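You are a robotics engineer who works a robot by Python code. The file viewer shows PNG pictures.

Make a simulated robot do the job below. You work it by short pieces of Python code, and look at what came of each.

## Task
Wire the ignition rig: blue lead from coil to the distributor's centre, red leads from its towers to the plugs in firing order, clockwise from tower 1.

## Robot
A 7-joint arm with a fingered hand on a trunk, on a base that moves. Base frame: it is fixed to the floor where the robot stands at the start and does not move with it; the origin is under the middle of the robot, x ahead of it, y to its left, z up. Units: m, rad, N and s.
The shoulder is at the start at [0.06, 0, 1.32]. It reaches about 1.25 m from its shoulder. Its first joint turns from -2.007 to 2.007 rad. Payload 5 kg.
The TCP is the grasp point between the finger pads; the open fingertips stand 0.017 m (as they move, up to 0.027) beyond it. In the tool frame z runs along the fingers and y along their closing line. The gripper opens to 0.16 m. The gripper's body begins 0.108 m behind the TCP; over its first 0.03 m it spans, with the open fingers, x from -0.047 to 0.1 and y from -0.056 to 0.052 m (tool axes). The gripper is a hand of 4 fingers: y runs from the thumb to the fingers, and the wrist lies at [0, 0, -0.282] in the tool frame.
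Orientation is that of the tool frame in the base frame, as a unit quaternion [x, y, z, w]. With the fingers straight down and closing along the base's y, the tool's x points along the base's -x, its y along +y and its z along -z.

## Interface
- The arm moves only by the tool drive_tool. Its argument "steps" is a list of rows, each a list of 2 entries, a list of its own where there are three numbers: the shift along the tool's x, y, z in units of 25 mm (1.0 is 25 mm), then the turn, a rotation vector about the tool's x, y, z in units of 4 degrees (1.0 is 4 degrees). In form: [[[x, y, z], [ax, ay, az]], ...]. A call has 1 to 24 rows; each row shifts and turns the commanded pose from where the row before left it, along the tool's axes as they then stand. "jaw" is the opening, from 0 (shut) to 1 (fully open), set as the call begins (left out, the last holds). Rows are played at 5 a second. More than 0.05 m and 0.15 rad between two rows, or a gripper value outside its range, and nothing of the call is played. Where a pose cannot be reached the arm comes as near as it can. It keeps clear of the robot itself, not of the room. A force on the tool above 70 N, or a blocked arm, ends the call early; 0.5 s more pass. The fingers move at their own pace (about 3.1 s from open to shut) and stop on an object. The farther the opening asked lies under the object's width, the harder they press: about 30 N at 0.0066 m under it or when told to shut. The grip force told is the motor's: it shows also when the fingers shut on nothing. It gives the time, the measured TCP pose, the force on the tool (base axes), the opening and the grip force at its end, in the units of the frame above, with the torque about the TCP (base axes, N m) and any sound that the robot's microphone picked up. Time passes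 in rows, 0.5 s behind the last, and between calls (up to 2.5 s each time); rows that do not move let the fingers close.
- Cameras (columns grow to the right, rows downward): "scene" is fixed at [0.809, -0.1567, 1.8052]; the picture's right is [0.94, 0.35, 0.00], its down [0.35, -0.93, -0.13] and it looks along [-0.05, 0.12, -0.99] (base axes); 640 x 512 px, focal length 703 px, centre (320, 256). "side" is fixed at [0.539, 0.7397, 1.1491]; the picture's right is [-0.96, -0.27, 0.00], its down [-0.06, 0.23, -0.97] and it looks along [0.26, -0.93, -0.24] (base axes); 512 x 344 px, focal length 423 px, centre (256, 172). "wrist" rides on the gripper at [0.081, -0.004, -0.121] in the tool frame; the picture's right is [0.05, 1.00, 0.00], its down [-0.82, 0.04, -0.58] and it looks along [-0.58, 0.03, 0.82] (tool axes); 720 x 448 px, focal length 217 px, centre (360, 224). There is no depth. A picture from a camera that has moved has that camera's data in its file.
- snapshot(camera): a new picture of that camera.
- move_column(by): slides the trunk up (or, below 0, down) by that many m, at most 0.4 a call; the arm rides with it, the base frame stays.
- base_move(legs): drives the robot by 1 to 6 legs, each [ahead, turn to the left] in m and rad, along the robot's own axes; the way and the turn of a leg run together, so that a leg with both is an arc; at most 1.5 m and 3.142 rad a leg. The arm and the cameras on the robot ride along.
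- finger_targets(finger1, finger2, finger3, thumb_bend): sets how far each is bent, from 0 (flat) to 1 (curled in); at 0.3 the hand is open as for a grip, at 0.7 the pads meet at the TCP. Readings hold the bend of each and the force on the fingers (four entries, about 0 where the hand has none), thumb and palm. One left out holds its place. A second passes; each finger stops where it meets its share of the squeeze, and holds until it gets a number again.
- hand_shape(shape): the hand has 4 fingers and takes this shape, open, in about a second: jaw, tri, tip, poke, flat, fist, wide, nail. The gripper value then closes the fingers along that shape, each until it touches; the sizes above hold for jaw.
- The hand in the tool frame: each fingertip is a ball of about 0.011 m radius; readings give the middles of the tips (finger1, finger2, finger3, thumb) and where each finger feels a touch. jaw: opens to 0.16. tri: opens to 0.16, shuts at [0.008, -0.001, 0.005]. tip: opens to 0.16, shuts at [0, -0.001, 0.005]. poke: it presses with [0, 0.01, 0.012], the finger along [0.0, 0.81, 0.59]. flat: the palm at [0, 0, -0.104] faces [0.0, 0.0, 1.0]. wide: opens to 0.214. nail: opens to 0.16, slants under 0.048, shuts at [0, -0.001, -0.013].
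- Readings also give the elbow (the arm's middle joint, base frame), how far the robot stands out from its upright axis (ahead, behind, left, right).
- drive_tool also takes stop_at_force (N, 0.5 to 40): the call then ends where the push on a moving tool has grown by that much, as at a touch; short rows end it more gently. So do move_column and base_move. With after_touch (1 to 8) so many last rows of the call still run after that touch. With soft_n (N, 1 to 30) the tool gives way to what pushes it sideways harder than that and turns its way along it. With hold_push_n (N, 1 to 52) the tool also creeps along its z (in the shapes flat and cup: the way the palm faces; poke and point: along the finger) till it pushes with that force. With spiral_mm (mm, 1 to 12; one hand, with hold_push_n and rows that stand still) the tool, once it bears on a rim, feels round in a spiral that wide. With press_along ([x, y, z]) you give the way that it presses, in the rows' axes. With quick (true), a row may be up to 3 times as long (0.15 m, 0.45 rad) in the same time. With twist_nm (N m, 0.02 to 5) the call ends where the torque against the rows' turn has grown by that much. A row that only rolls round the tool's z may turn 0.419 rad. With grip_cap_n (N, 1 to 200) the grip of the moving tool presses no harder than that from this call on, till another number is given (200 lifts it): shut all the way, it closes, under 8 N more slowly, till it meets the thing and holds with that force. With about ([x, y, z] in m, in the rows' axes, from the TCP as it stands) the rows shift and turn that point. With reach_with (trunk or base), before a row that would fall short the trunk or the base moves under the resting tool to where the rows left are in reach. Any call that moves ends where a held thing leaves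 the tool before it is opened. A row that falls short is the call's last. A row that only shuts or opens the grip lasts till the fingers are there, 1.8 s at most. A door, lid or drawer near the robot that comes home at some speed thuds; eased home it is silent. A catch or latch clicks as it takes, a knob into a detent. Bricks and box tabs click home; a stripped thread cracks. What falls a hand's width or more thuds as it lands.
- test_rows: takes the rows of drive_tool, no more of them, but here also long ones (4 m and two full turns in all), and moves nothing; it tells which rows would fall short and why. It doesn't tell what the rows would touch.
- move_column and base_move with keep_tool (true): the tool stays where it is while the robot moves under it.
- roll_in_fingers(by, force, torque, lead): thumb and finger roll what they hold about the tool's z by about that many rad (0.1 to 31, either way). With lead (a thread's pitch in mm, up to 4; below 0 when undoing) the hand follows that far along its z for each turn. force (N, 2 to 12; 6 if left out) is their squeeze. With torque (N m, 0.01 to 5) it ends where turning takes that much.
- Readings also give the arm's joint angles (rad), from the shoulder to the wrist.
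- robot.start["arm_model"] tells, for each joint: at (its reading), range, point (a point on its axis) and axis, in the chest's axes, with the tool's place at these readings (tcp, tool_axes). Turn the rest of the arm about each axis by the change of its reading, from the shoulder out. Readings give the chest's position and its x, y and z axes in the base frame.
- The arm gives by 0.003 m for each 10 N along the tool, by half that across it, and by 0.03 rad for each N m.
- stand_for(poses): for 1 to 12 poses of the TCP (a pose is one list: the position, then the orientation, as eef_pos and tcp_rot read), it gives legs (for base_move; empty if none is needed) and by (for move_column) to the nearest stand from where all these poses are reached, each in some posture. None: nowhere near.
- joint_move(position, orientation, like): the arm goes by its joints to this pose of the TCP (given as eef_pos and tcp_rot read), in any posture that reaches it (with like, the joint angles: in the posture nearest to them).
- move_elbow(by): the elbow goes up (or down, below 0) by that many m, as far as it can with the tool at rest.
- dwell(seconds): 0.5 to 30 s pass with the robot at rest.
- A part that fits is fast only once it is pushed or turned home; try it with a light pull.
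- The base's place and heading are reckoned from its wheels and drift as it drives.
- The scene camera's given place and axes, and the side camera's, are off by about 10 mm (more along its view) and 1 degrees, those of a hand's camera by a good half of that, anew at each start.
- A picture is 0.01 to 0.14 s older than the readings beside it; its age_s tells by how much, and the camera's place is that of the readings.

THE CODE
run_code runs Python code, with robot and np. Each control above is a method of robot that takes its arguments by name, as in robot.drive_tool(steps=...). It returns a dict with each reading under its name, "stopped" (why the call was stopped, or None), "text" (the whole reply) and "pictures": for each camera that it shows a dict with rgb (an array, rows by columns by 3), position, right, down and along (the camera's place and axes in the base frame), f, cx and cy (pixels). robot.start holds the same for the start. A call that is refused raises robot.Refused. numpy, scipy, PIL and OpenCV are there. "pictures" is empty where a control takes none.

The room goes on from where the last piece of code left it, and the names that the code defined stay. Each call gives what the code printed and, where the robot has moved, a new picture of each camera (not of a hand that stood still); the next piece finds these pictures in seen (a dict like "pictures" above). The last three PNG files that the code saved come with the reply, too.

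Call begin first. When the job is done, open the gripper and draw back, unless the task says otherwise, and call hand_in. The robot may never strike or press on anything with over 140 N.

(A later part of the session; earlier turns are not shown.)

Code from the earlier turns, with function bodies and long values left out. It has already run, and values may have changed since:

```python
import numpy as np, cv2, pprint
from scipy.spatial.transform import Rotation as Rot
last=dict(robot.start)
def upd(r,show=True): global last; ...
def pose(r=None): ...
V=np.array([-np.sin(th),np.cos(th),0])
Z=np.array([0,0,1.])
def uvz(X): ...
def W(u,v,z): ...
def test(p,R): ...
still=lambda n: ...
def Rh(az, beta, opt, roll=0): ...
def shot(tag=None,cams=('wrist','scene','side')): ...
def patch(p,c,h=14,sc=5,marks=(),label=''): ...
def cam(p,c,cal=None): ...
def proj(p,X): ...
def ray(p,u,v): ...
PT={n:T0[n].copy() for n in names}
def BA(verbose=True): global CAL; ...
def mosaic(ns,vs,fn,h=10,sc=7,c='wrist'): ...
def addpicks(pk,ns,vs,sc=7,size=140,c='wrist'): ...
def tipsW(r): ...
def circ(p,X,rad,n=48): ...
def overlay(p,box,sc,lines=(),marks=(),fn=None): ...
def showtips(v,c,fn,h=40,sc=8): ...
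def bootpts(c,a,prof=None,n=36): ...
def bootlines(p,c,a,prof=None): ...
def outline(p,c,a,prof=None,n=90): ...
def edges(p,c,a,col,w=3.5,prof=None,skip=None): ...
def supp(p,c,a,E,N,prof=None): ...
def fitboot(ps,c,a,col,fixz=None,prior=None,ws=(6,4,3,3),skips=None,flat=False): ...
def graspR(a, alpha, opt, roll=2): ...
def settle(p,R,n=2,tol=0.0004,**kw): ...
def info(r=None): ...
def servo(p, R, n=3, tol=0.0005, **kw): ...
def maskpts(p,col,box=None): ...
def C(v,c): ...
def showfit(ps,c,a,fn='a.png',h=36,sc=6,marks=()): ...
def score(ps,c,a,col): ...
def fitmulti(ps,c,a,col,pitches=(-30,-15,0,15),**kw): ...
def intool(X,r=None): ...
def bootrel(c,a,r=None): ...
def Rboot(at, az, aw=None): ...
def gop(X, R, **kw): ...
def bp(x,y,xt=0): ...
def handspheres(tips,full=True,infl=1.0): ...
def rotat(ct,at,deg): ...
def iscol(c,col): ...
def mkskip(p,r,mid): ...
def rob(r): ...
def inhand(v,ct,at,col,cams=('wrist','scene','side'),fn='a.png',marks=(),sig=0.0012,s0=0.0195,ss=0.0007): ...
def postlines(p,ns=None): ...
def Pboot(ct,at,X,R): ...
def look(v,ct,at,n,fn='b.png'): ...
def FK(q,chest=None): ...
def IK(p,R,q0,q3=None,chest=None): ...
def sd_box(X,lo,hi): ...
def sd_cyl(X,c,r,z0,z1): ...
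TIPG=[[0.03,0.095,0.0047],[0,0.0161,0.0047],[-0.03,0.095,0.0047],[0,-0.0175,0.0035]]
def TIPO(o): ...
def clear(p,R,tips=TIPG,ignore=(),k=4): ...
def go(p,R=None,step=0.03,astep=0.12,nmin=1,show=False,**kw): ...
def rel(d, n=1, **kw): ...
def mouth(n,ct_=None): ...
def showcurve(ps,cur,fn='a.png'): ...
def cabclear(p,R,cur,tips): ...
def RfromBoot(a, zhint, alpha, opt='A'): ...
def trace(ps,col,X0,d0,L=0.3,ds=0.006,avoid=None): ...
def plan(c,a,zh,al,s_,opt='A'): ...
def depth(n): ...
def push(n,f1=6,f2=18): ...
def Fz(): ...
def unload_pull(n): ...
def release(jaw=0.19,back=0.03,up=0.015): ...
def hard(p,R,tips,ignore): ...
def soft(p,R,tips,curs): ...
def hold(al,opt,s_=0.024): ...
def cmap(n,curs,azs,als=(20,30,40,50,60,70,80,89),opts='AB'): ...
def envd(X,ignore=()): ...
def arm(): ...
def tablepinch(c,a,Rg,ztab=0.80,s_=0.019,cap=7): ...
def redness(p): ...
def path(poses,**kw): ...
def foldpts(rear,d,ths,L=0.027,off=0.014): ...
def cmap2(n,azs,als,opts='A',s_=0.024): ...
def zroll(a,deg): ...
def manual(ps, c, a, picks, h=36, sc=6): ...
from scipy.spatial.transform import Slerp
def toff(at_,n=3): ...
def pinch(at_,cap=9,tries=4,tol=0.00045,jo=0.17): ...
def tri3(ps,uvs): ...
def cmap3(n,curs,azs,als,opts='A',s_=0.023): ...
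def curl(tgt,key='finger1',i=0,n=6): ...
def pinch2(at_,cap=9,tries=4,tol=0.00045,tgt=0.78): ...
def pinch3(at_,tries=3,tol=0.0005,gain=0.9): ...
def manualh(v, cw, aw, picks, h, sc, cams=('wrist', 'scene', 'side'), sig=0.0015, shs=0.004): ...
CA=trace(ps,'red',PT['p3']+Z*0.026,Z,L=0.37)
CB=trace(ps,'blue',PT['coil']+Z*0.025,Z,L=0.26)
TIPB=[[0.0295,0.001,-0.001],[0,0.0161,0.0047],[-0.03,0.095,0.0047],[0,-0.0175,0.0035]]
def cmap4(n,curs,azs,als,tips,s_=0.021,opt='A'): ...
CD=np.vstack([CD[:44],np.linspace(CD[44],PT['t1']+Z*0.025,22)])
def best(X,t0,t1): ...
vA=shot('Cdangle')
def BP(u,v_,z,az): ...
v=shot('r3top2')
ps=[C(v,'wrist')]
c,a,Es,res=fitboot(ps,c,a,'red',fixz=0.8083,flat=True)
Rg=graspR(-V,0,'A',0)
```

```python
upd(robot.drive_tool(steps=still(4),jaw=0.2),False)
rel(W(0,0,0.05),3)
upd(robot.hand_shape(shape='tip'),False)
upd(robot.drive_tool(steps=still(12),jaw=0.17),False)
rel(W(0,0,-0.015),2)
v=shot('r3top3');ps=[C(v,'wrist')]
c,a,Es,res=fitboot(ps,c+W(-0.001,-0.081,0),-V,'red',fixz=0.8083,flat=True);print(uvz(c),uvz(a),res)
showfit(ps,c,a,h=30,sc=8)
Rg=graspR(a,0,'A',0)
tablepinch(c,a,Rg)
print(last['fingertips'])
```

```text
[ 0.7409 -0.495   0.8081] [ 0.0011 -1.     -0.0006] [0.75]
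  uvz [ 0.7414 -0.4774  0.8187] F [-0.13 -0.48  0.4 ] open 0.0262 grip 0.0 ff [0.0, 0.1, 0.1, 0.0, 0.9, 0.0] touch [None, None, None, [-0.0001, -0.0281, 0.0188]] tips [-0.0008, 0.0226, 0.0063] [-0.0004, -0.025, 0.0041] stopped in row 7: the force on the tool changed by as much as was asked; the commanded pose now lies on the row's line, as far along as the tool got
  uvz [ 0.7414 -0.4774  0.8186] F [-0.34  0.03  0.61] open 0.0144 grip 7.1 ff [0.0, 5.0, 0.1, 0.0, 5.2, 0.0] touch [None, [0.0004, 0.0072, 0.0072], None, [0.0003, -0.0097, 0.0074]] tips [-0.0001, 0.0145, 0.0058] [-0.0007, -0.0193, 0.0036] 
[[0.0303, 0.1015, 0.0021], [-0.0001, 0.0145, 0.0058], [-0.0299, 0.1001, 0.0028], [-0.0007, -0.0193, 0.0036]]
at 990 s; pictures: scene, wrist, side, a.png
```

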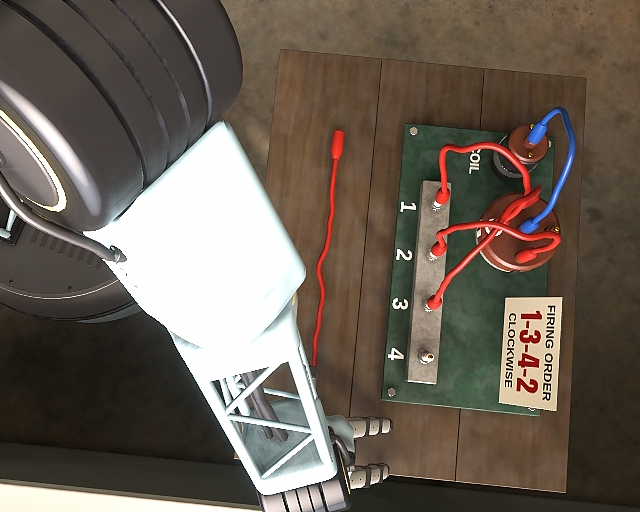

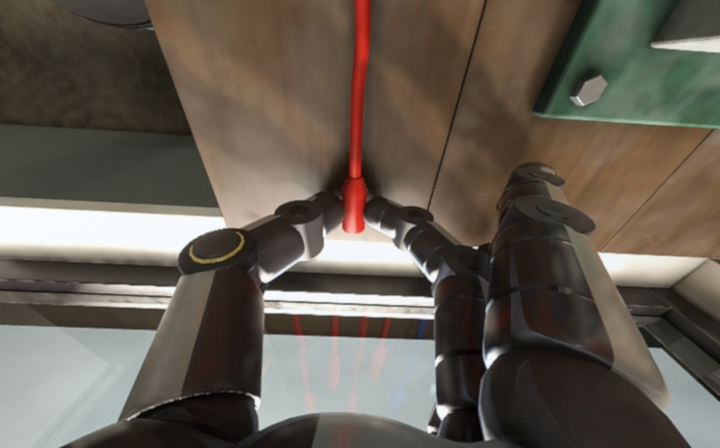

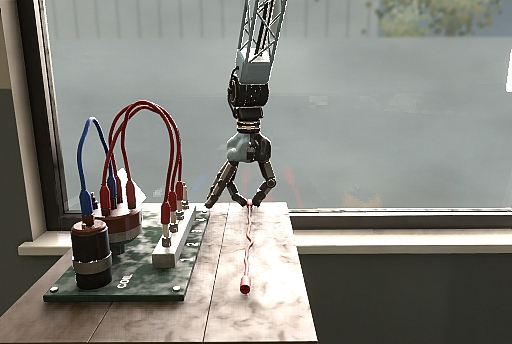

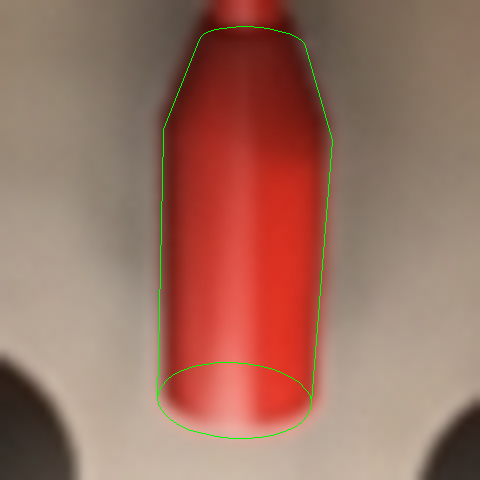

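```python
p0,R0=pose()
path([(p0+W(0,-0.004,0.007),Rg),(W(0.741,-0.55,0.826),Rg),(W(0.741,-0.575,0.822),Rg),(W(0.741,-0.576,0.812),Rg)],step=0.012);info();arm()
upd(robot.drive_tool(steps=still(4),jaw=0.19),False)
rel(W(0,0,0.035),3);info()
vA=shot('r3over')
```

```text
uvz [ 0.7417 -0.5748  0.8121] F [-0.07  0.12  0.5 ] open 0.0143 grip 6.8 ff [0.1, 5.0, 0.0, 0.0, 4.8, 0.1] touch [None, [0.0002, 0.0069, 0.0067], None, [-0.0002, -0.0098, 0.0065]] tips [-0.0001, 0.0145, 0.0058] [-0.0007, -0.0193, 0.0036] 
  q [0.211, 1.204, -0.443, 1.424, -2.452, -0.674, 1.918] elbow [ 0.61 -0.29  1.44]
  uvz [ 0.7397 -0.5746  0.8488] F [-0.43 -0.82  0.4 ] open 0.0309 grip 0.1 ff [0.0, 0.1, 0.1, 0.1, 0.0, 0.0] touch None tips [0.0, 0.0253, 0.0061] [-0.0002, -0.0281, 0.0044]
at 996 s; pictures: scene, wrist, side
```

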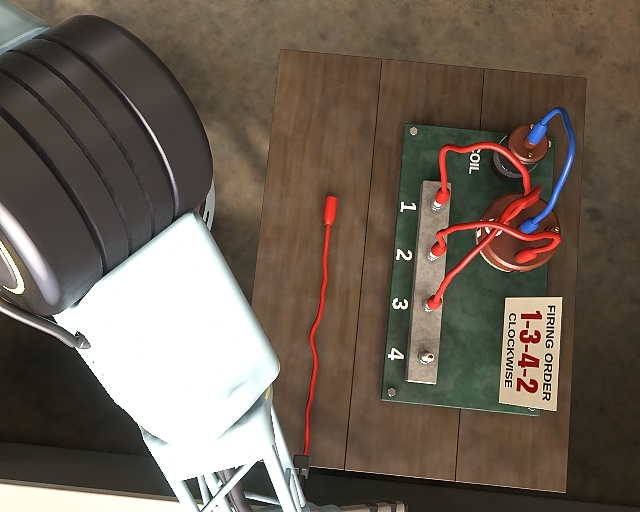

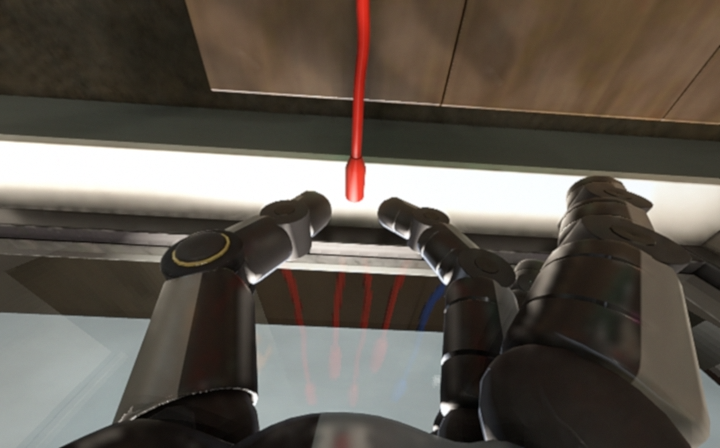

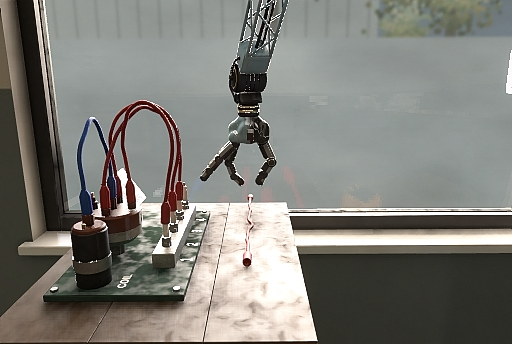

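```python
c=W(0.740,-0.591,0.791);a=W(-0.02,-0.965,-0.26);a/=np.linalg.norm(a)
ctg,atg=hold(36,'A',0.021);ctg=ctg+[0,0.002,0]
Rg=graspR(a,36,'A',0);pg=c-Rg@ctg
fw=np.cross(atg,[0,1,0]);fw/=np.linalg.norm(fw);fw*=np.sign(fw[2]);fwW=Rg@fw
pre=pg-fwW*0.028;print(uvz(pre),clear(pre,Rg,TIPO(0.03)),'|',clear(pg,Rg,TIPO(0.03)),'|',clear(pg,Rg,TIPG))
go(pre+Z*0.02,Rg,step=0.01,astep=0.1);go(pre,Rg,step=0.008,stop_at_force=4);info();arm()
vB=shot('r3over2');ps=[C(vA,'wrist'),C(vB,'wrist')]
showfit(ps,c,a,h=36,sc=8)
```

```text
[ 0.7388 -0.5764  0.8277] table 34 wall 43 board 117 block 136 | table 12 wall 51 board 101 block 124 | table 9 wall 44 board 103 block 124
  uvz [ 0.7397 -0.5752  0.8287] F [ 0.1  -0.03  0.4 ] open 0.0309 grip 0.0 ff [0.0, 0.0, 0.1, 0.0, 0.0, 0.0] touch None tips [0.0, 0.0253, 0.0061] [-0.0002, -0.0281, 0.0044] 
  q [-0.019, 1.189, -0.572, 1.641, -2.381, -0.281, 2.002] elbow [ 0.65 -0.19  1.45]
at 999 s; pictures: scene, wrist, side, a.png
```

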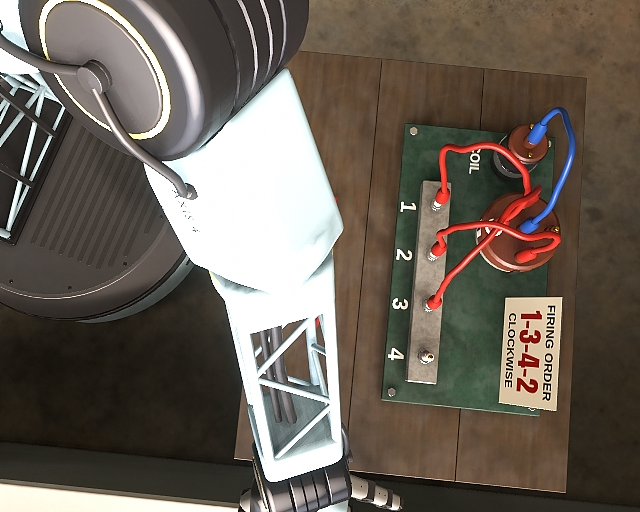

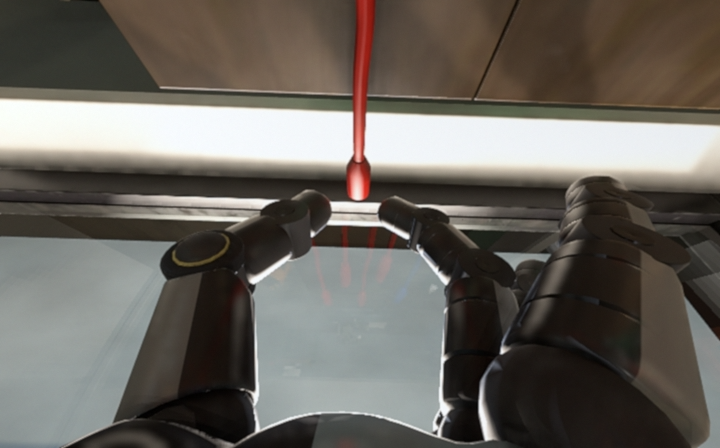

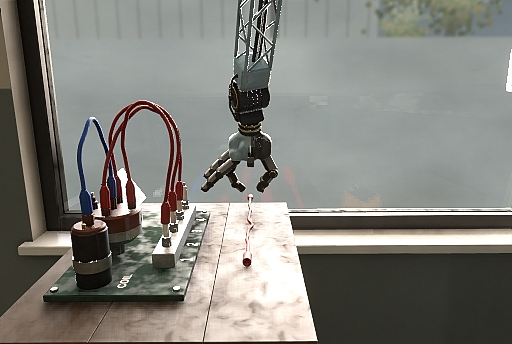

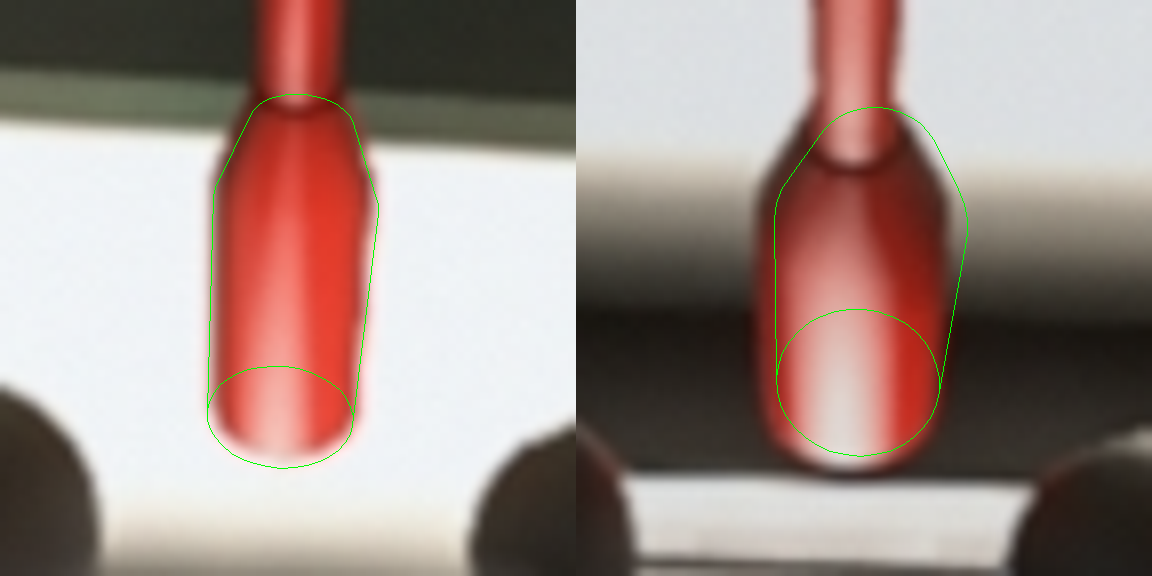

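```python
c2,a2=manual(ps,c,a,[((286,411),(299,118)),((852,397),(856,135))],h=36,sc=8)
showfit(ps,c2,a2,h=36,sc=8)
```

```text
manual [ 0.74   -0.591   0.7922] [ 0.0091 -0.983  -0.1834] res [-0.8  1.2 -1.  -0.9  0.7 -0.8  0.9  0.5]
at 999 s; pictures: a.png
```

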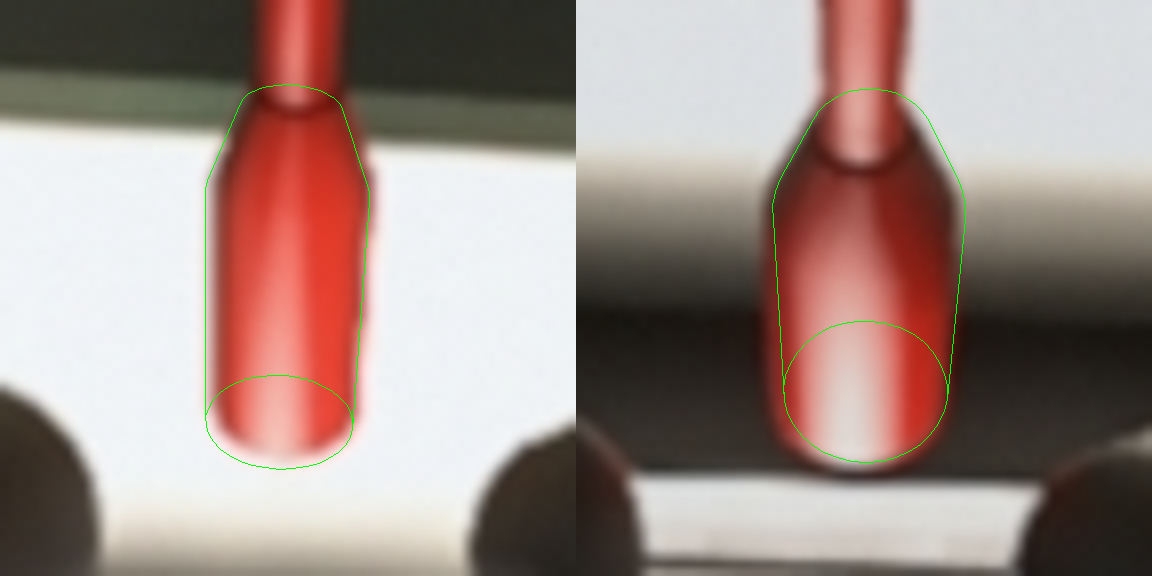

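```python
a=W(0.005,-0.975,-0.22);a/=np.linalg.norm(a);c=W(0.7397,-0.591,0.792)
Rg=graspR(a,36,'A',0);pg=c-Rg@ctg
go(pg,Rg,step=0.008,stop_at_force=4);servo(pg,Rg,n=2);info()
ok=pinch(atg,cap=9,jo=0.18);print(ok);info()
```

```text
uvz [ 0.7379 -0.5698  0.8006] F [-0.67 -0.54 -0.2 ] open 0.0309 grip 0.1 ff [0.0, 0.1, 0.0, 0.0, 0.0, 0.1] touch None tips [0.0, 0.0253, 0.0061] [-0.0002, -0.0281, 0.0044] 
  touch mid [-0.2 -0.   5.3] outward 0.45 / 0.13  along 0.60 / -0.07 mm N 7.3 open 0.013 t 1005.3
True
  uvz [ 0.7379 -0.5698  0.8005] F [-0.29 -0.53 -0.03] open 0.013 grip 9.3 ff [0.1, 7.3, 0.0, 0.0, 7.3, 0.1] touch [None, [-0.0006, 0.0085, 0.0059], None, [-0.001, -0.0083, 0.0042]] tips [-0.0009, 0.0159, 0.0061] [0.0002, -0.0196, 0.0044]
at 1005 s; pictures: scene, wrist, side
```

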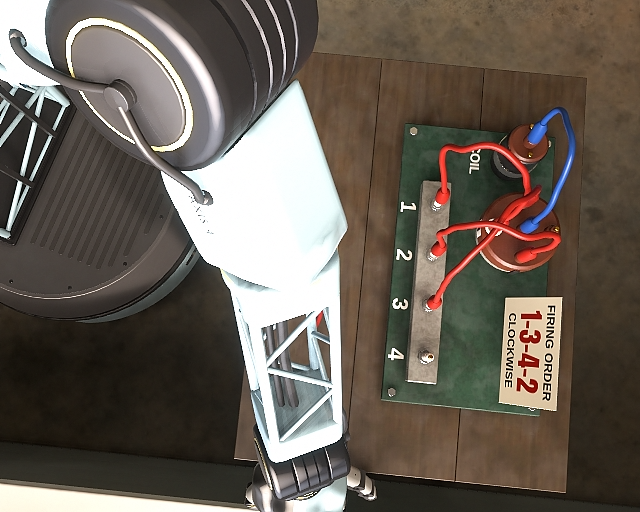

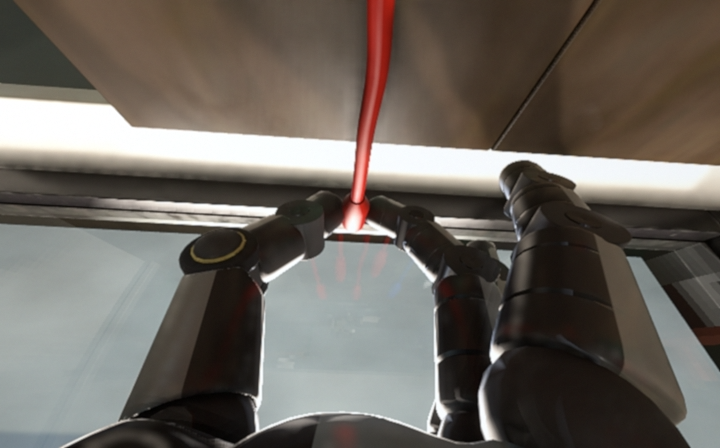

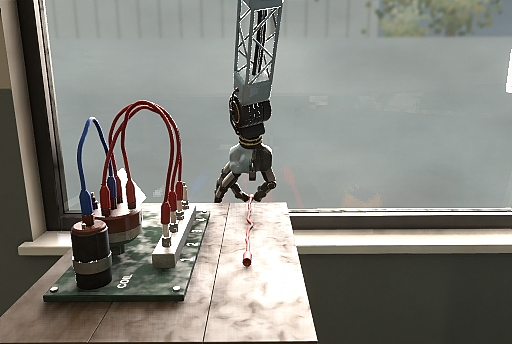

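```python
upd(robot.drive_tool(steps=still(3),jaw=0.0,grip_cap_n=18),False);toff(atg,n=2)
curl(0.75,n=7)
upd(robot.finger_targets(finger1=0.765),False);info();print(last['bend'],last['fingertips']);toff(atg,n=1)
```

```text
touch mid [0.  0.1 4.4] outward -0.16 / -0.18  along -0.12 / -0.01 mm N 16.2 open 0.0135 t 1007.1
   1008.3 [0.41, 0.68, 0.26, 0.66] [0.0303, 0.0668, 0.0128] [0.0, 16.5, 0.0, 0.0, 16.4, 0.1]
   1009.3 [0.54, 0.68, 0.26, 0.66] [0.0298, 0.0394, 0.0143] [0.0, 16.6, 0.0, 0.0, 16.5, 0.0]
   1010.2 [0.69, 0.68, 0.26, 0.66] [0.0299, 0.0118, 0.007] [0.0, 16.5, 0.1, 0.0, 16.5, 0.0]
   1011.1 [0.74, 0.68, 0.26, 0.66] [0.0295, 0.0014, 0.0011] [0.0, 16.5, 0.1, 0.1, 16.9, 0.0]
  uvz [ 0.7379 -0.5698  0.8005] F [ 0.14  0.12 -0.15] open 0.0208 grip 16.4 ff [0.1, 16.4, 0.1, 0.0, 17.3, 0.1] touch [None, [0.0001, 0.0081, 0.0042], None, [-0.0003, -0.0077, 0.0042]] tips [0.0003, 0.0145, 0.0062] [-0.0001, -0.0176, 0.0029] 
[0.75, 0.68, 0.26, 0.66] [[0.0298, 0.0003, -0.0013], [0.0003, 0.0145, 0.0062], [-0.0296, 0.0947, 0.0052], [-0.0001, -0.0176, 0.0029]]
  touch mid [ 0.3 -0.   4.8] outward 0.34 / 0.32  along -0.13 / -0.01 mm N 16.4 open 0.0208 t 1012.5
at 1013 s; pictures: scene, wrist, side
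```

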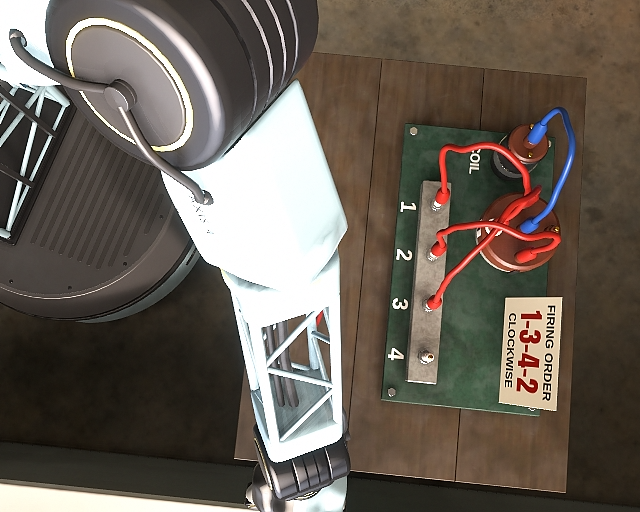

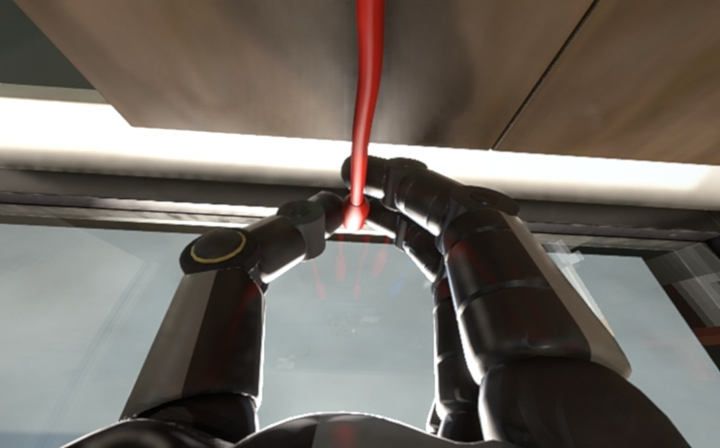

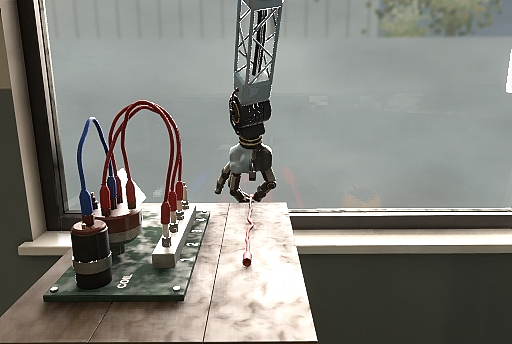

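```python
cmap4('p4',[CA,CB,CD],range(170,271,10),(35,40,45),TIPB)
ct,at=hold(40,'A',0.021);ct=ct+[0,0.001,0]
def nrm(x):x=np.array(x,float);return x/np.linalg.norm(x)
ah1=nrm(W(0,-1,-0.3));ah2=nrm(W(0,-1,-0.6))
R35=RfromBoot(ah1,zroll(ah1,35),40,'A');R75=RfromBoot(ah2,zroll(ah2,75),40,'A');R190=Rboot(at,190)
q_=np.array(last['joint angles'])
wp=[(W(0.738,-0.568,0.84),Rg),(W(0.74,-0.55,0.885),R35),(W(0.745,-0.50,0.935),R75),(W(0.77,-0.44,0.97),R190)]
for p_,R_ in wp:
    q_,e_,J=IK(p_,R_,q_);print(q_.round(2),round(e_,4),'elbow',uvz(J[3]).round(2),'wrist',uvz(J[5]).round(2),clear(p_,R_,TIPB,k=3))
path(wp[:2],step=0.012,astep=0.08);info();arm();toff(at,n=1)
```

```text
p4 alpha (35, 40, 45)
 170    9 p3    10 |   9 p3     8 |   9 p3     5 |
 180   16 p3    20 |  16 p3    18 |  15 p3    16 |
 190   24 p3    29 |  23 p3    27 |  22 p3    25 |
 200   30 p3    36 |  29 p3    35 |  28 p3    33 |
 210   35 p3    42 |  34 p3    41 |  34 p3    40 |
 220   38 p3    46 |  38 p3    46 |  38 p3    45 |
 230   41 p3    48 |  41 p3    47 |  41 p3    46 |
 240   32 card  46 |  35 card  44 |  37 card  43 |
 250   20 wall  45 |  24 card  43 |  26 card  41 |
 260    9 wall  43 |  18 card  41 |  19 card  40 |
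 270    6 wall  43 |  14 card  41 |  15 card  39 |
[-0.05  1.16 -0.58  1.68 -2.42 -0.24  2.02] 0.0 elbow [ 0.65 -0.18  1.46] wrist [ 0.74 -0.46  1.1 ] table 29 wall 48 board 120
[ 0.54  0.95  0.1   1.99 -2.96  0.48  2.48] 0.0 elbow [ 0.49 -0.36  1.55] wrist [ 0.62 -0.43  1.11] wall 51 table 67 board 144
[ 0.9   1.06  0.44  2.19 -3.28  1.    2.99] 0.0 elbow [ 0.39 -0.46  1.51] wrist [ 0.54 -0.37  1.08] wall 73 table 96 board 151
[ 1.35  1.21  0.95  2.04 -3.08  0.07  3.24] 0.0 elbow [ 0.2  -0.53  1.45] wrist [ 0.56 -0.48  1.15] wall 108 table 136 p4 136
  uvz [ 0.7394 -0.5506  0.8842] F [ 0.5  -0.45  0.  ] open 0.0207 grip 15.7 ff [0.1, 15.3, 0.0, 0.1, 16.1, 0.1] touch [None, [-0.0006, 0.0078, 0.0053], None, [-0.0005, -0.0085, 0.0033]] tips [0.0003, 0.0145, 0.0062] [-0.0001, -0.0176, 0.0029] 
  q [0.794, 1.007, 0.398, 1.99, -2.69, 0.546, 2.016] elbow [ 0.42 -0.43  1.53]
  touch mid [-0.1 -0.1  4.6] outward -0.10 / -0.13  along 0.04 / 0.15 mm N 15.4 open 0.0207 t 1016.3
at 1016 s; pictures: scene, wrist, side
```

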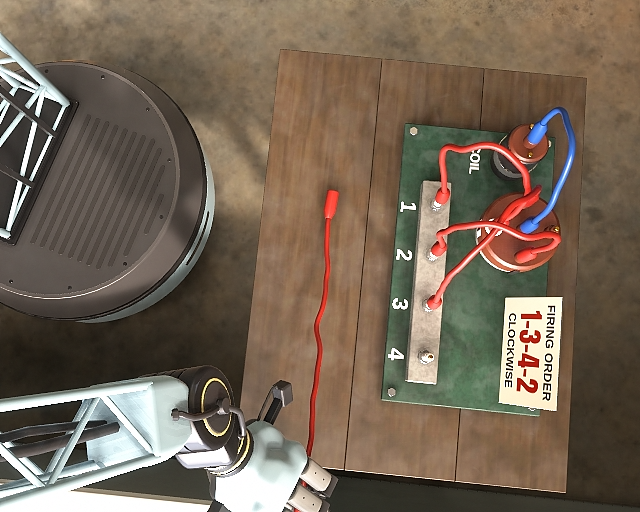

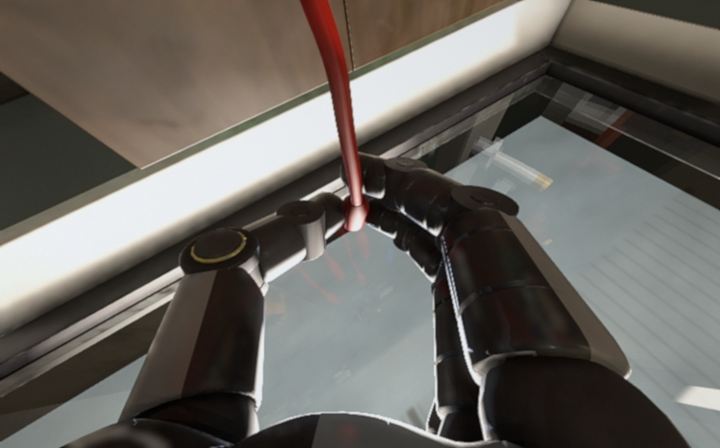

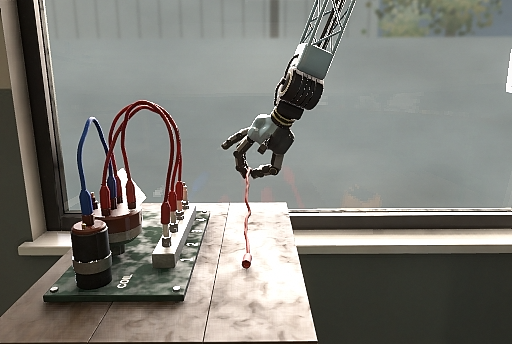

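```python
p0,R0=pose()
for azf in (205,215,225):
    Rf=Rboot(at,azf);pf=W(0.80,-0.42,0.97);sl=Slerp([0,1],Rot.from_matrix([R0,Rf]));q_=np.array(last['joint angles'])
    print(azf,test(pf,Rf).split('\n')[0][:200])
    for t in np.linspace(0.125,1,8):
        p_=p0+(pf-p0)*t;R_=sl(t).as_matrix();q_,e_,J=IK(p_,R_,q_);print('  ',q_.round(2),round(e_,4),'elbow',uvz(J[3]).round(2),'wrist',uvz(J[5]).round(2),'axis',uvz(R_@at).round(2),clear(p_,R_,TIPB,k=2))
```

```text
205 every row is in reach
   [ 0.84  0.98  0.45  1.98 -2.64  0.41  2.06] 0.0 elbow [ 0.41 -0.44  1.54] wrist [ 0.62 -0.44  1.13] axis [-0.04 -0.9  -0.43] wall 54 table 72
   [ 0.88  0.97  0.49  1.96 -2.58  0.28  2.11] 0.0 elbow [ 0.39 -0.44  1.54] wrist [ 0.62 -0.45  1.15] axis [-0.07 -0.82 -0.57] wall 60 table 81
   [ 0.93  0.97  0.53  1.95 -2.53  0.15  2.16] 0.0 elbow [ 0.37 -0.45  1.55] wrist [ 0.62 -0.47  1.16] axis [-0.08 -0.72 -0.69] wall 67 table 93
   [ 0.97  0.97  0.57  1.93 -2.48  0.04  2.21] 0.0 elbow [ 0.36 -0.45  1.55] wrist [ 0.62 -0.48  1.17] axis [-0.09 -0.59 -0.8 ] wall 75 table 105
   [ 1.01  0.99  0.61  1.92 -2.43 -0.07  2.26] 0.0 elbow [ 0.34 -0.46  1.54] wrist [ 0.62 -0.49  1.17] axis [-0.08 -0.46 -0.89] wall 85 table 117
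   [ 1.06  1.01  0.65  1.9  -2.38 -0.16  2.31] 0.0 elbow [ 0.33 -0.48  1.53] wrist [ 0.61 -0.5   1.17] axis [-0.07 -0.31 -0.95] wall 88 p4 123
   [ 1.1   1.05  0.7   1.9  -2.33 -0.23  2.36] 0.0 elbow [ 0.31 -0.49  1.51] wrist [ 0.61 -0.51  1.16] axis [-0.04 -0.16 -0.99] wall 82 p4 117
   [ 1.14  1.09  0.74  1.89 -2.27 -0.29  2.39] 0.0 elbow [ 0.29 -0.5   1.49] wrist [ 0.6  -0.51  1.15] axis [-0. -0. -1.] wall 79 p4 108
215 every row is in reach
   [ 0.83  0.98  0.43  1.97 -2.63  0.38  2.05] 0.0 elbow [ 0.41 -0.43  1.54] wrist [ 0.62 -0.44  1.13] axis [-0.03 -0.9  -0.44] wall 55 table 72
   [ 0.86  0.96  0.46  1.95 -2.58  0.22  2.09] 0.0 elbow [ 0.39 -0.43  1.55] wrist [ 0.63 -0.46  1.15] axis [-0.04 -0.82 -0.57] wall 62 table 82
   [ 0.88  0.95  0.47  1.92 -2.53  0.07  2.13] 0.0 elbow [ 0.38 -0.44  1.55] wrist [ 0.63 -0.48  1.16] axis [-0.06 -0.72 -0.7 ] wall 70 table 93
   [ 0.91  0.95  0.49  1.89 -2.48 -0.08  2.18] 0.0 elbow [ 0.38 -0.44  1.56] wrist [ 0.63 -0.49  1.17] axis [-0.06 -0.6  -0.8 ] wall 79 table 105
   [ 0.93  0.96  0.5   1.86 -2.45 -0.22  2.24] 0.0 elbow [ 0.37 -0.45  1.55] wrist [ 0.63 -0.51  1.17] axis [-0.06 -0.46 -0.89] wall 79 table 117
   [ 0.96  0.98  0.52  1.83 -2.41 -0.34  2.29] 0.0 elbow [ 0.36 -0.45  1.54] wrist [ 0.63 -0.52  1.17] axis [-0.04 -0.31 -0.95] wall 65 p4 123
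   [ 0.99  1.01  0.55  1.81 -2.37 -0.45  2.35] 0.0 elbow [ 0.35 -0.47  1.53] wrist [ 0.63 -0.54  1.16] axis [-0.03 -0.16 -0.99] wall 54 p4 118
   [ 1.01  1.04  0.57  1.79 -2.33 -0.54  2.4 ] 0.0 elbow [ 0.34 -0.48  1.51] wrist [ 0.62 -0.54  1.15] axis [ 0.  0. -1.] wall 46 p4 111
225 every row is in reach
   [ 0.82  0.97  0.42  1.97 -2.63  0.36  2.04] 0.0 elbow [ 0.41 -0.43  1.54] wrist [ 0.62 -0.45  1.13] axis [-0.01 -0.9  -0.44] wall 57 table 72
   [ 0.83  0.95  0.42  1.94 -2.58  0.17  2.07] 0.0 elbow [ 0.4  -0.43  1.55] wrist [ 0.63 -0.47  1.15] axis [-0.02 -0.82 -0.57] wall 64 table 82
   [ 0.84  0.93  0.41  1.9  -2.54 -0.01  2.11] 0.0 elbow [ 0.4  -0.42  1.56] wrist [ 0.63 -0.49  1.17] axis [-0.03 -0.72 -0.7 ] wall 74 table 94
   [ 0.85  0.93  0.41  1.85 -2.51 -0.19  2.17] 0.0 elbow [ 0.4  -0.43  1.56] wrist [ 0.64 -0.51  1.17] axis [-0.03 -0.6  -0.8 ] wall 82 table 106
   [ 0.86  0.94  0.41  1.81 -2.48 -0.35  2.23] 0.0 elbow [ 0.39 -0.43  1.56] wrist [ 0.64 -0.53  1.18] axis [-0.03 -0.46 -0.89] wall 62 table 118
   [ 0.88  0.97  0.42  1.76 -2.46 -0.49  2.29] 0.0 elbow [ 0.39 -0.44  1.55] wrist [ 0.64 -0.55  1.17] axis [-0.02 -0.31 -0.95] wall 44 p4 123
   [ 0.9   1.    0.44  1.72 -2.44 -0.62  2.34] 0.0 elbow [ 0.38 -0.45  1.53] wrist [ 0.65 -0.56  1.16] axis [-0.01 -0.16 -0.99] wall 29 p4 118
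   [ 0.92  1.04  0.46  1.68 -2.41 -0.74  2.4 ] 0.0 elbow [ 0.38 -0.46  1.51] wrist [ 0.65 -0.57  1.15] axis [-0. -0. -1.] wall 17 p4 111
at 1016 s; pictures: scene, wrist, side
```

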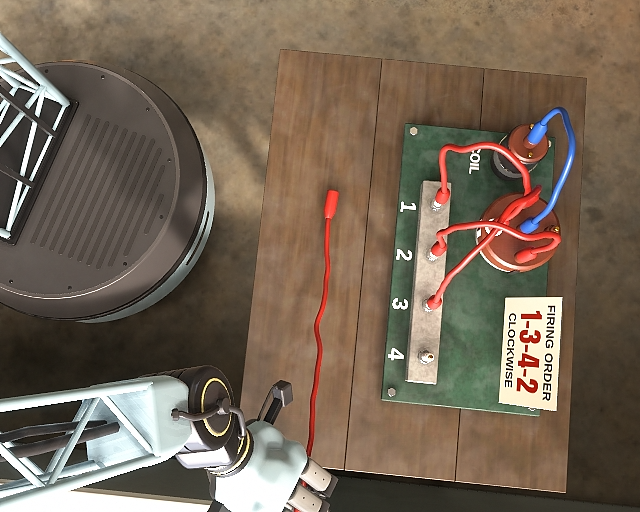

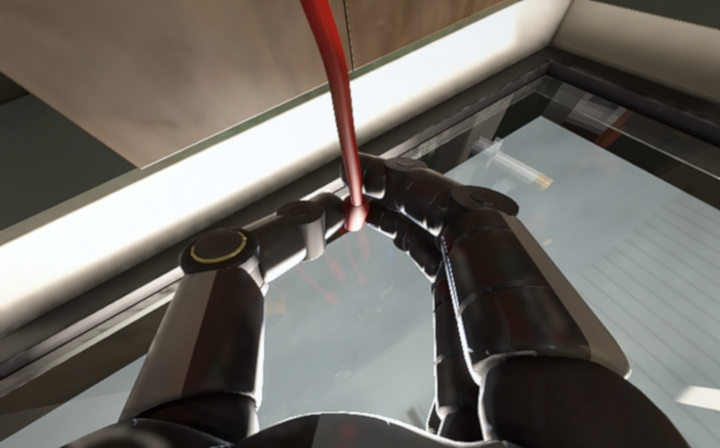

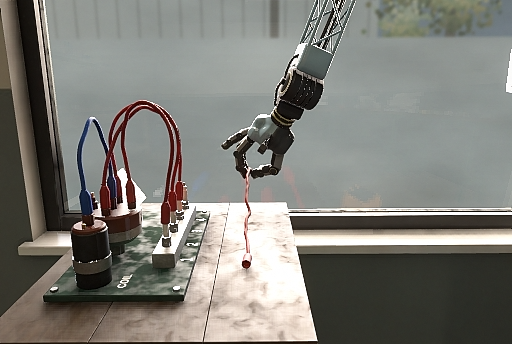

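```python
Rf=Rboot(at,212);pf=W(0.80,-0.39,0.975);sl=Slerp([0,1],Rot.from_matrix([R0,Rf]))
for t in (0.25,0.5,0.75,1.0):
    go(p0+(pf-p0)*t,sl(t).as_matrix(),step=0.012,astep=0.07);info();arm()
    if uvz(last['elbow'])[1]<-0.5 or last['stopped'] or last['finger forces'][1]<8:break
toff(at,n=1)
```

```text
uvz [ 0.7536 -0.5092  0.9082] F [-0.87  0.24 -0.1 ] open 0.0209 grip 15.7 ff [0.1, 15.3, 0.0, 0.1, 15.9, 0.1] touch [None, [0.0002, 0.0081, 0.0048], None, [-0.0004, -0.0085, 0.0037]] tips [0.0003, 0.0145, 0.0062] [-0.0001, -0.0176, 0.0029] 
  q [0.906, 0.974, 0.522, 1.972, -2.529, 0.271, 2.019] elbow [ 0.38 -0.44  1.55]
  uvz [ 0.771  -0.4721  0.9277] F [-0.59 -0.25 -0.6 ] open 0.0208 grip 15.6 ff [0.0, 15.5, 0.0, 0.0, 15.8, 0.0] touch [None, [0.0002, 0.0074, 0.005], None, [-0.0006, -0.0089, 0.0041]] tips [0.0003, 0.0145, 0.0062] [-0.0001, -0.0176, 0.0029] 
  q [0.918, 0.946, 0.52, 1.929, -2.358, -0.023, 2.082] elbow [ 0.37 -0.44  1.56]
  uvz [ 0.7832 -0.4293  0.9529] F [-0.33  0.3  -0.3 ] open 0.0205 grip 16.0 ff [0.0, 15.7, 0.0, 0.1, 15.6, 0.0] touch [None, [-0.0007, 0.0082, 0.0047], None, [-0.0005, -0.0089, 0.0035]] tips [0.0003, 0.0145, 0.0062] [-0.0001, -0.0176, 0.0029] 
  q [0.976, 0.965, 0.564, 1.908, -2.288, -0.25, 2.213] elbow [ 0.35 -0.45  1.55]
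  uvz [ 0.8016 -0.3896  0.9753] F [ 0.29 -0.08  0.4 ] open 0.0204 grip 15.5 ff [0.2, 15.6, 0.0, 0.1, 15.5, 0.1] touch [None, [-0.0007, 0.0075, 0.0046], None, [0.0001, -0.009, 0.0041]] tips [0.0003, 0.0145, 0.0062] [-0.0001, -0.0176, 0.0029] 
  q [1.028, 1.025, 0.616, 1.883, -2.199, -0.442, 2.307] elbow [ 0.34 -0.48  1.52]
  touch mid [-0.4 -0.3  4.6] outward -0.22 / -0.25  along 0.27 / 0.38 mm N 15.7 open 0.0204 t 1023.4
at 1024 s; pictures: scene, wrist, side
```

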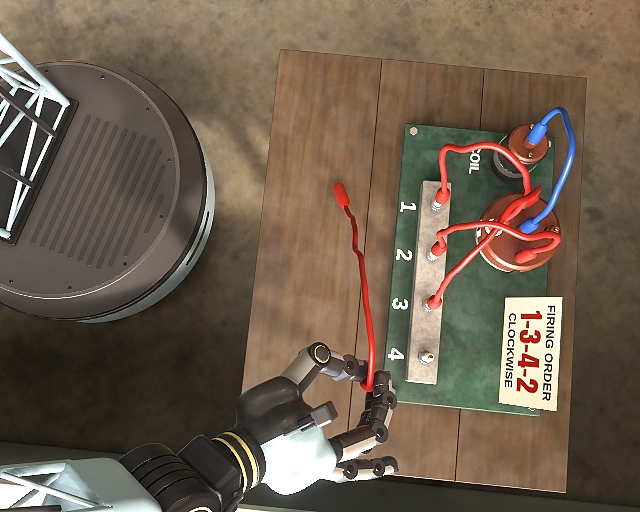

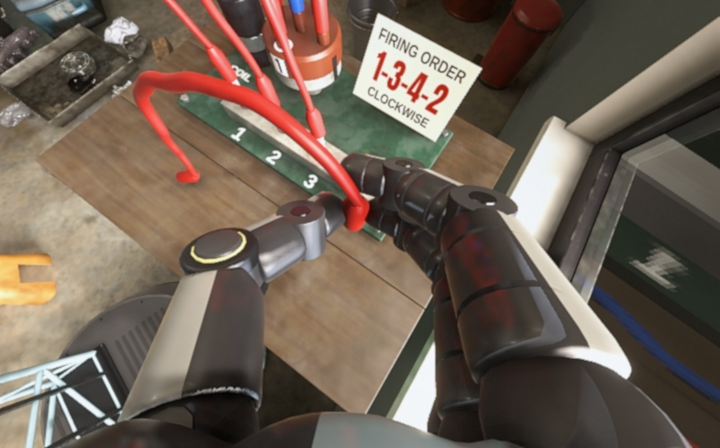

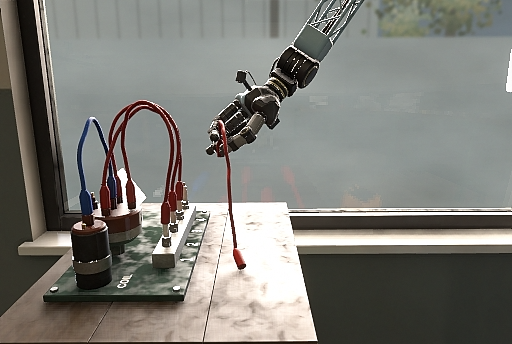

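```python
upd(robot.move_elbow(by=0.08),False);arm();info()
v=shot('Bheld');ct2,at2=inhand(v,ct,at,'red',s0=0.021,ss=0.001,sig=0.002)
```

```text
q [0.7, 0.909, 0.187, 1.883, -1.789, -0.738, 2.07] elbow [ 0.44 -0.39  1.57]
  uvz [ 0.8018 -0.3908  0.9755] F [-1.07 -0.12 -0.6 ] open 0.0204 grip 15.4 ff [0.0, 15.3, 0.0, 0.0, 15.3, 0.0] touch [None, [0.0001, 0.0078, 0.0051], None, [-0.0003, -0.0093, 0.0044]] tips [0.0003, 0.0145, 0.0062] [-0.0001, -0.0176, 0.0029] 
  n [34, 21, 35] [0.3, 0.16, 0.27] world [ 0.8048 -0.3883  0.9523] [-0.0112 -0.0311 -0.9995] fixed-cam shift [ 0.0011 -0.0008  0.0018]
  boot in tool [-0.016   0.0006  0.0176] [-0.7846  0.0174  0.6198] s=20.6 mm off y 0.8, outward 0.4 mm alpha 38.3
at 1026 s; pictures: scene, wrist, side, a.png
```

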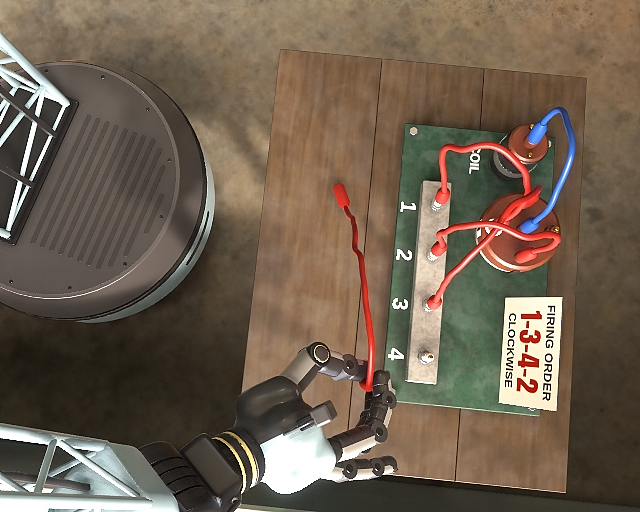

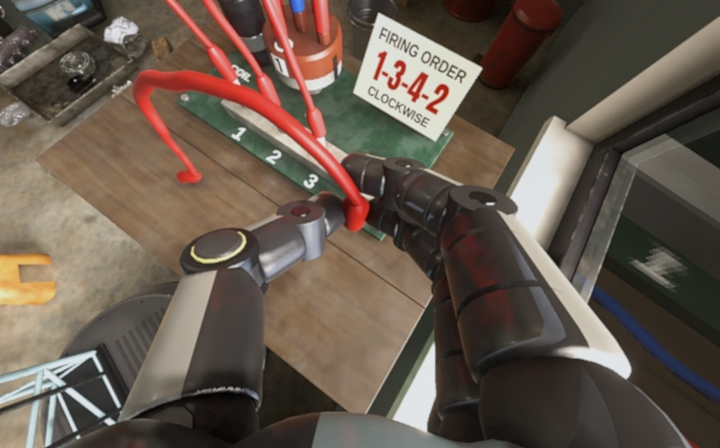

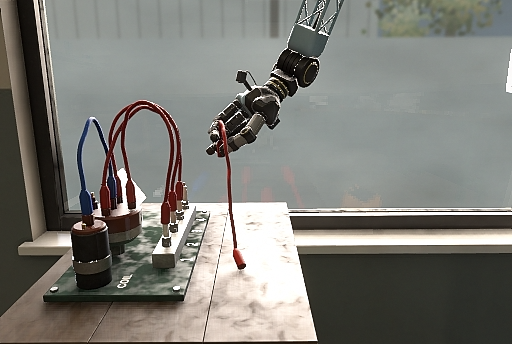

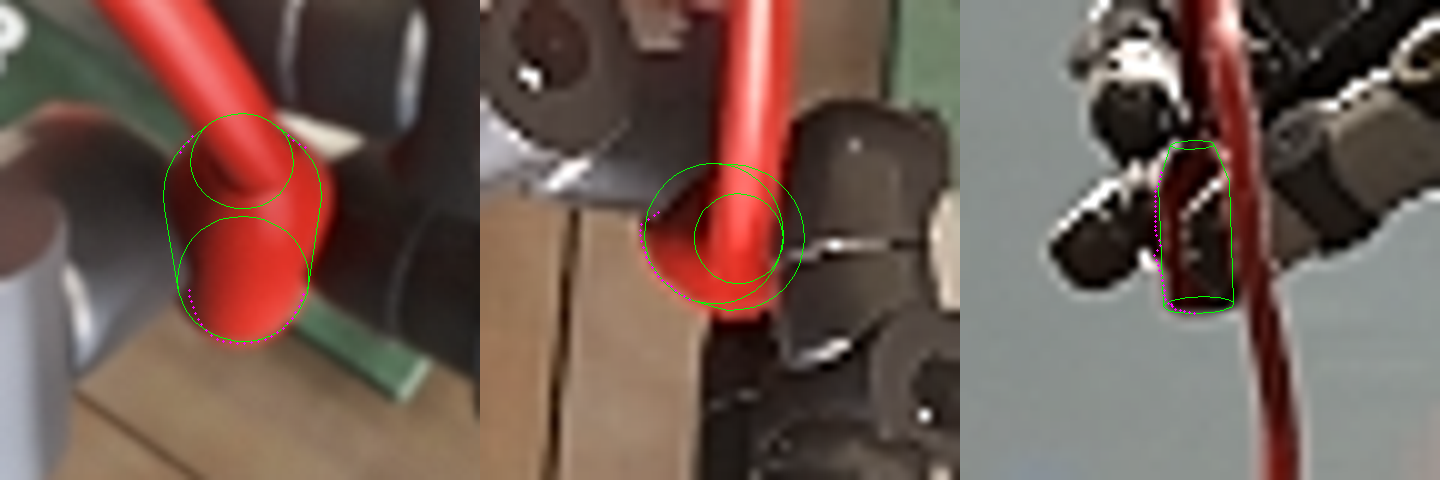

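```python
ct,at=ct2,at2
R1=Rboot(at,213)
go(Pboot(ct,at,PT['p4']+W(-0.024,-0.016,0.022),R1),R1,step=0.012,stop_at_force=5);info();arm()
v=shot('p4a');ct2,at2=inhand(v,ct,at,'red',s0=0.021,ss=0.001,sig=0.002);look(v,ct2,at2,'p4')
```

```text
uvz [ 0.8607 -0.3674  0.9465] F [ 1.13 -0.41 -1.8 ] open 0.0204 grip 15.5 ff [0.1, 15.2, 0.0, 0.1, 15.4, 0.1] touch [None, [0.0, 0.0075, 0.0055], None, [0.0003, -0.0094, 0.0041]] tips [0.0003, 0.0145, 0.0062] [-0.0001, -0.0176, 0.0029] 
  q [0.627, 0.997, 0.209, 1.785, -1.74, -0.707, 2.101] elbow [ 0.48 -0.39  1.53]
  n [36, 20, 29] [0.5, 0.23, 0.29] world [ 0.8651 -0.3667  0.923 ] [-0.0112  0.0103 -0.9999] fixed-cam shift [-0.0006  0.0012  0.0016]
  boot in tool [-0.0157  0.0019  0.0183] [-0.7816  0.0012  0.6237] s=20.9 mm off y 2.4, outward 0.9 mm alpha 38.6
  mouth - bead (uvz, mm) [-21.7 -17.3  22.1] axis [-0.0112  0.0103 -0.9999]
at 1030 s; pictures: scene, wrist, side, a.png, b.png
```

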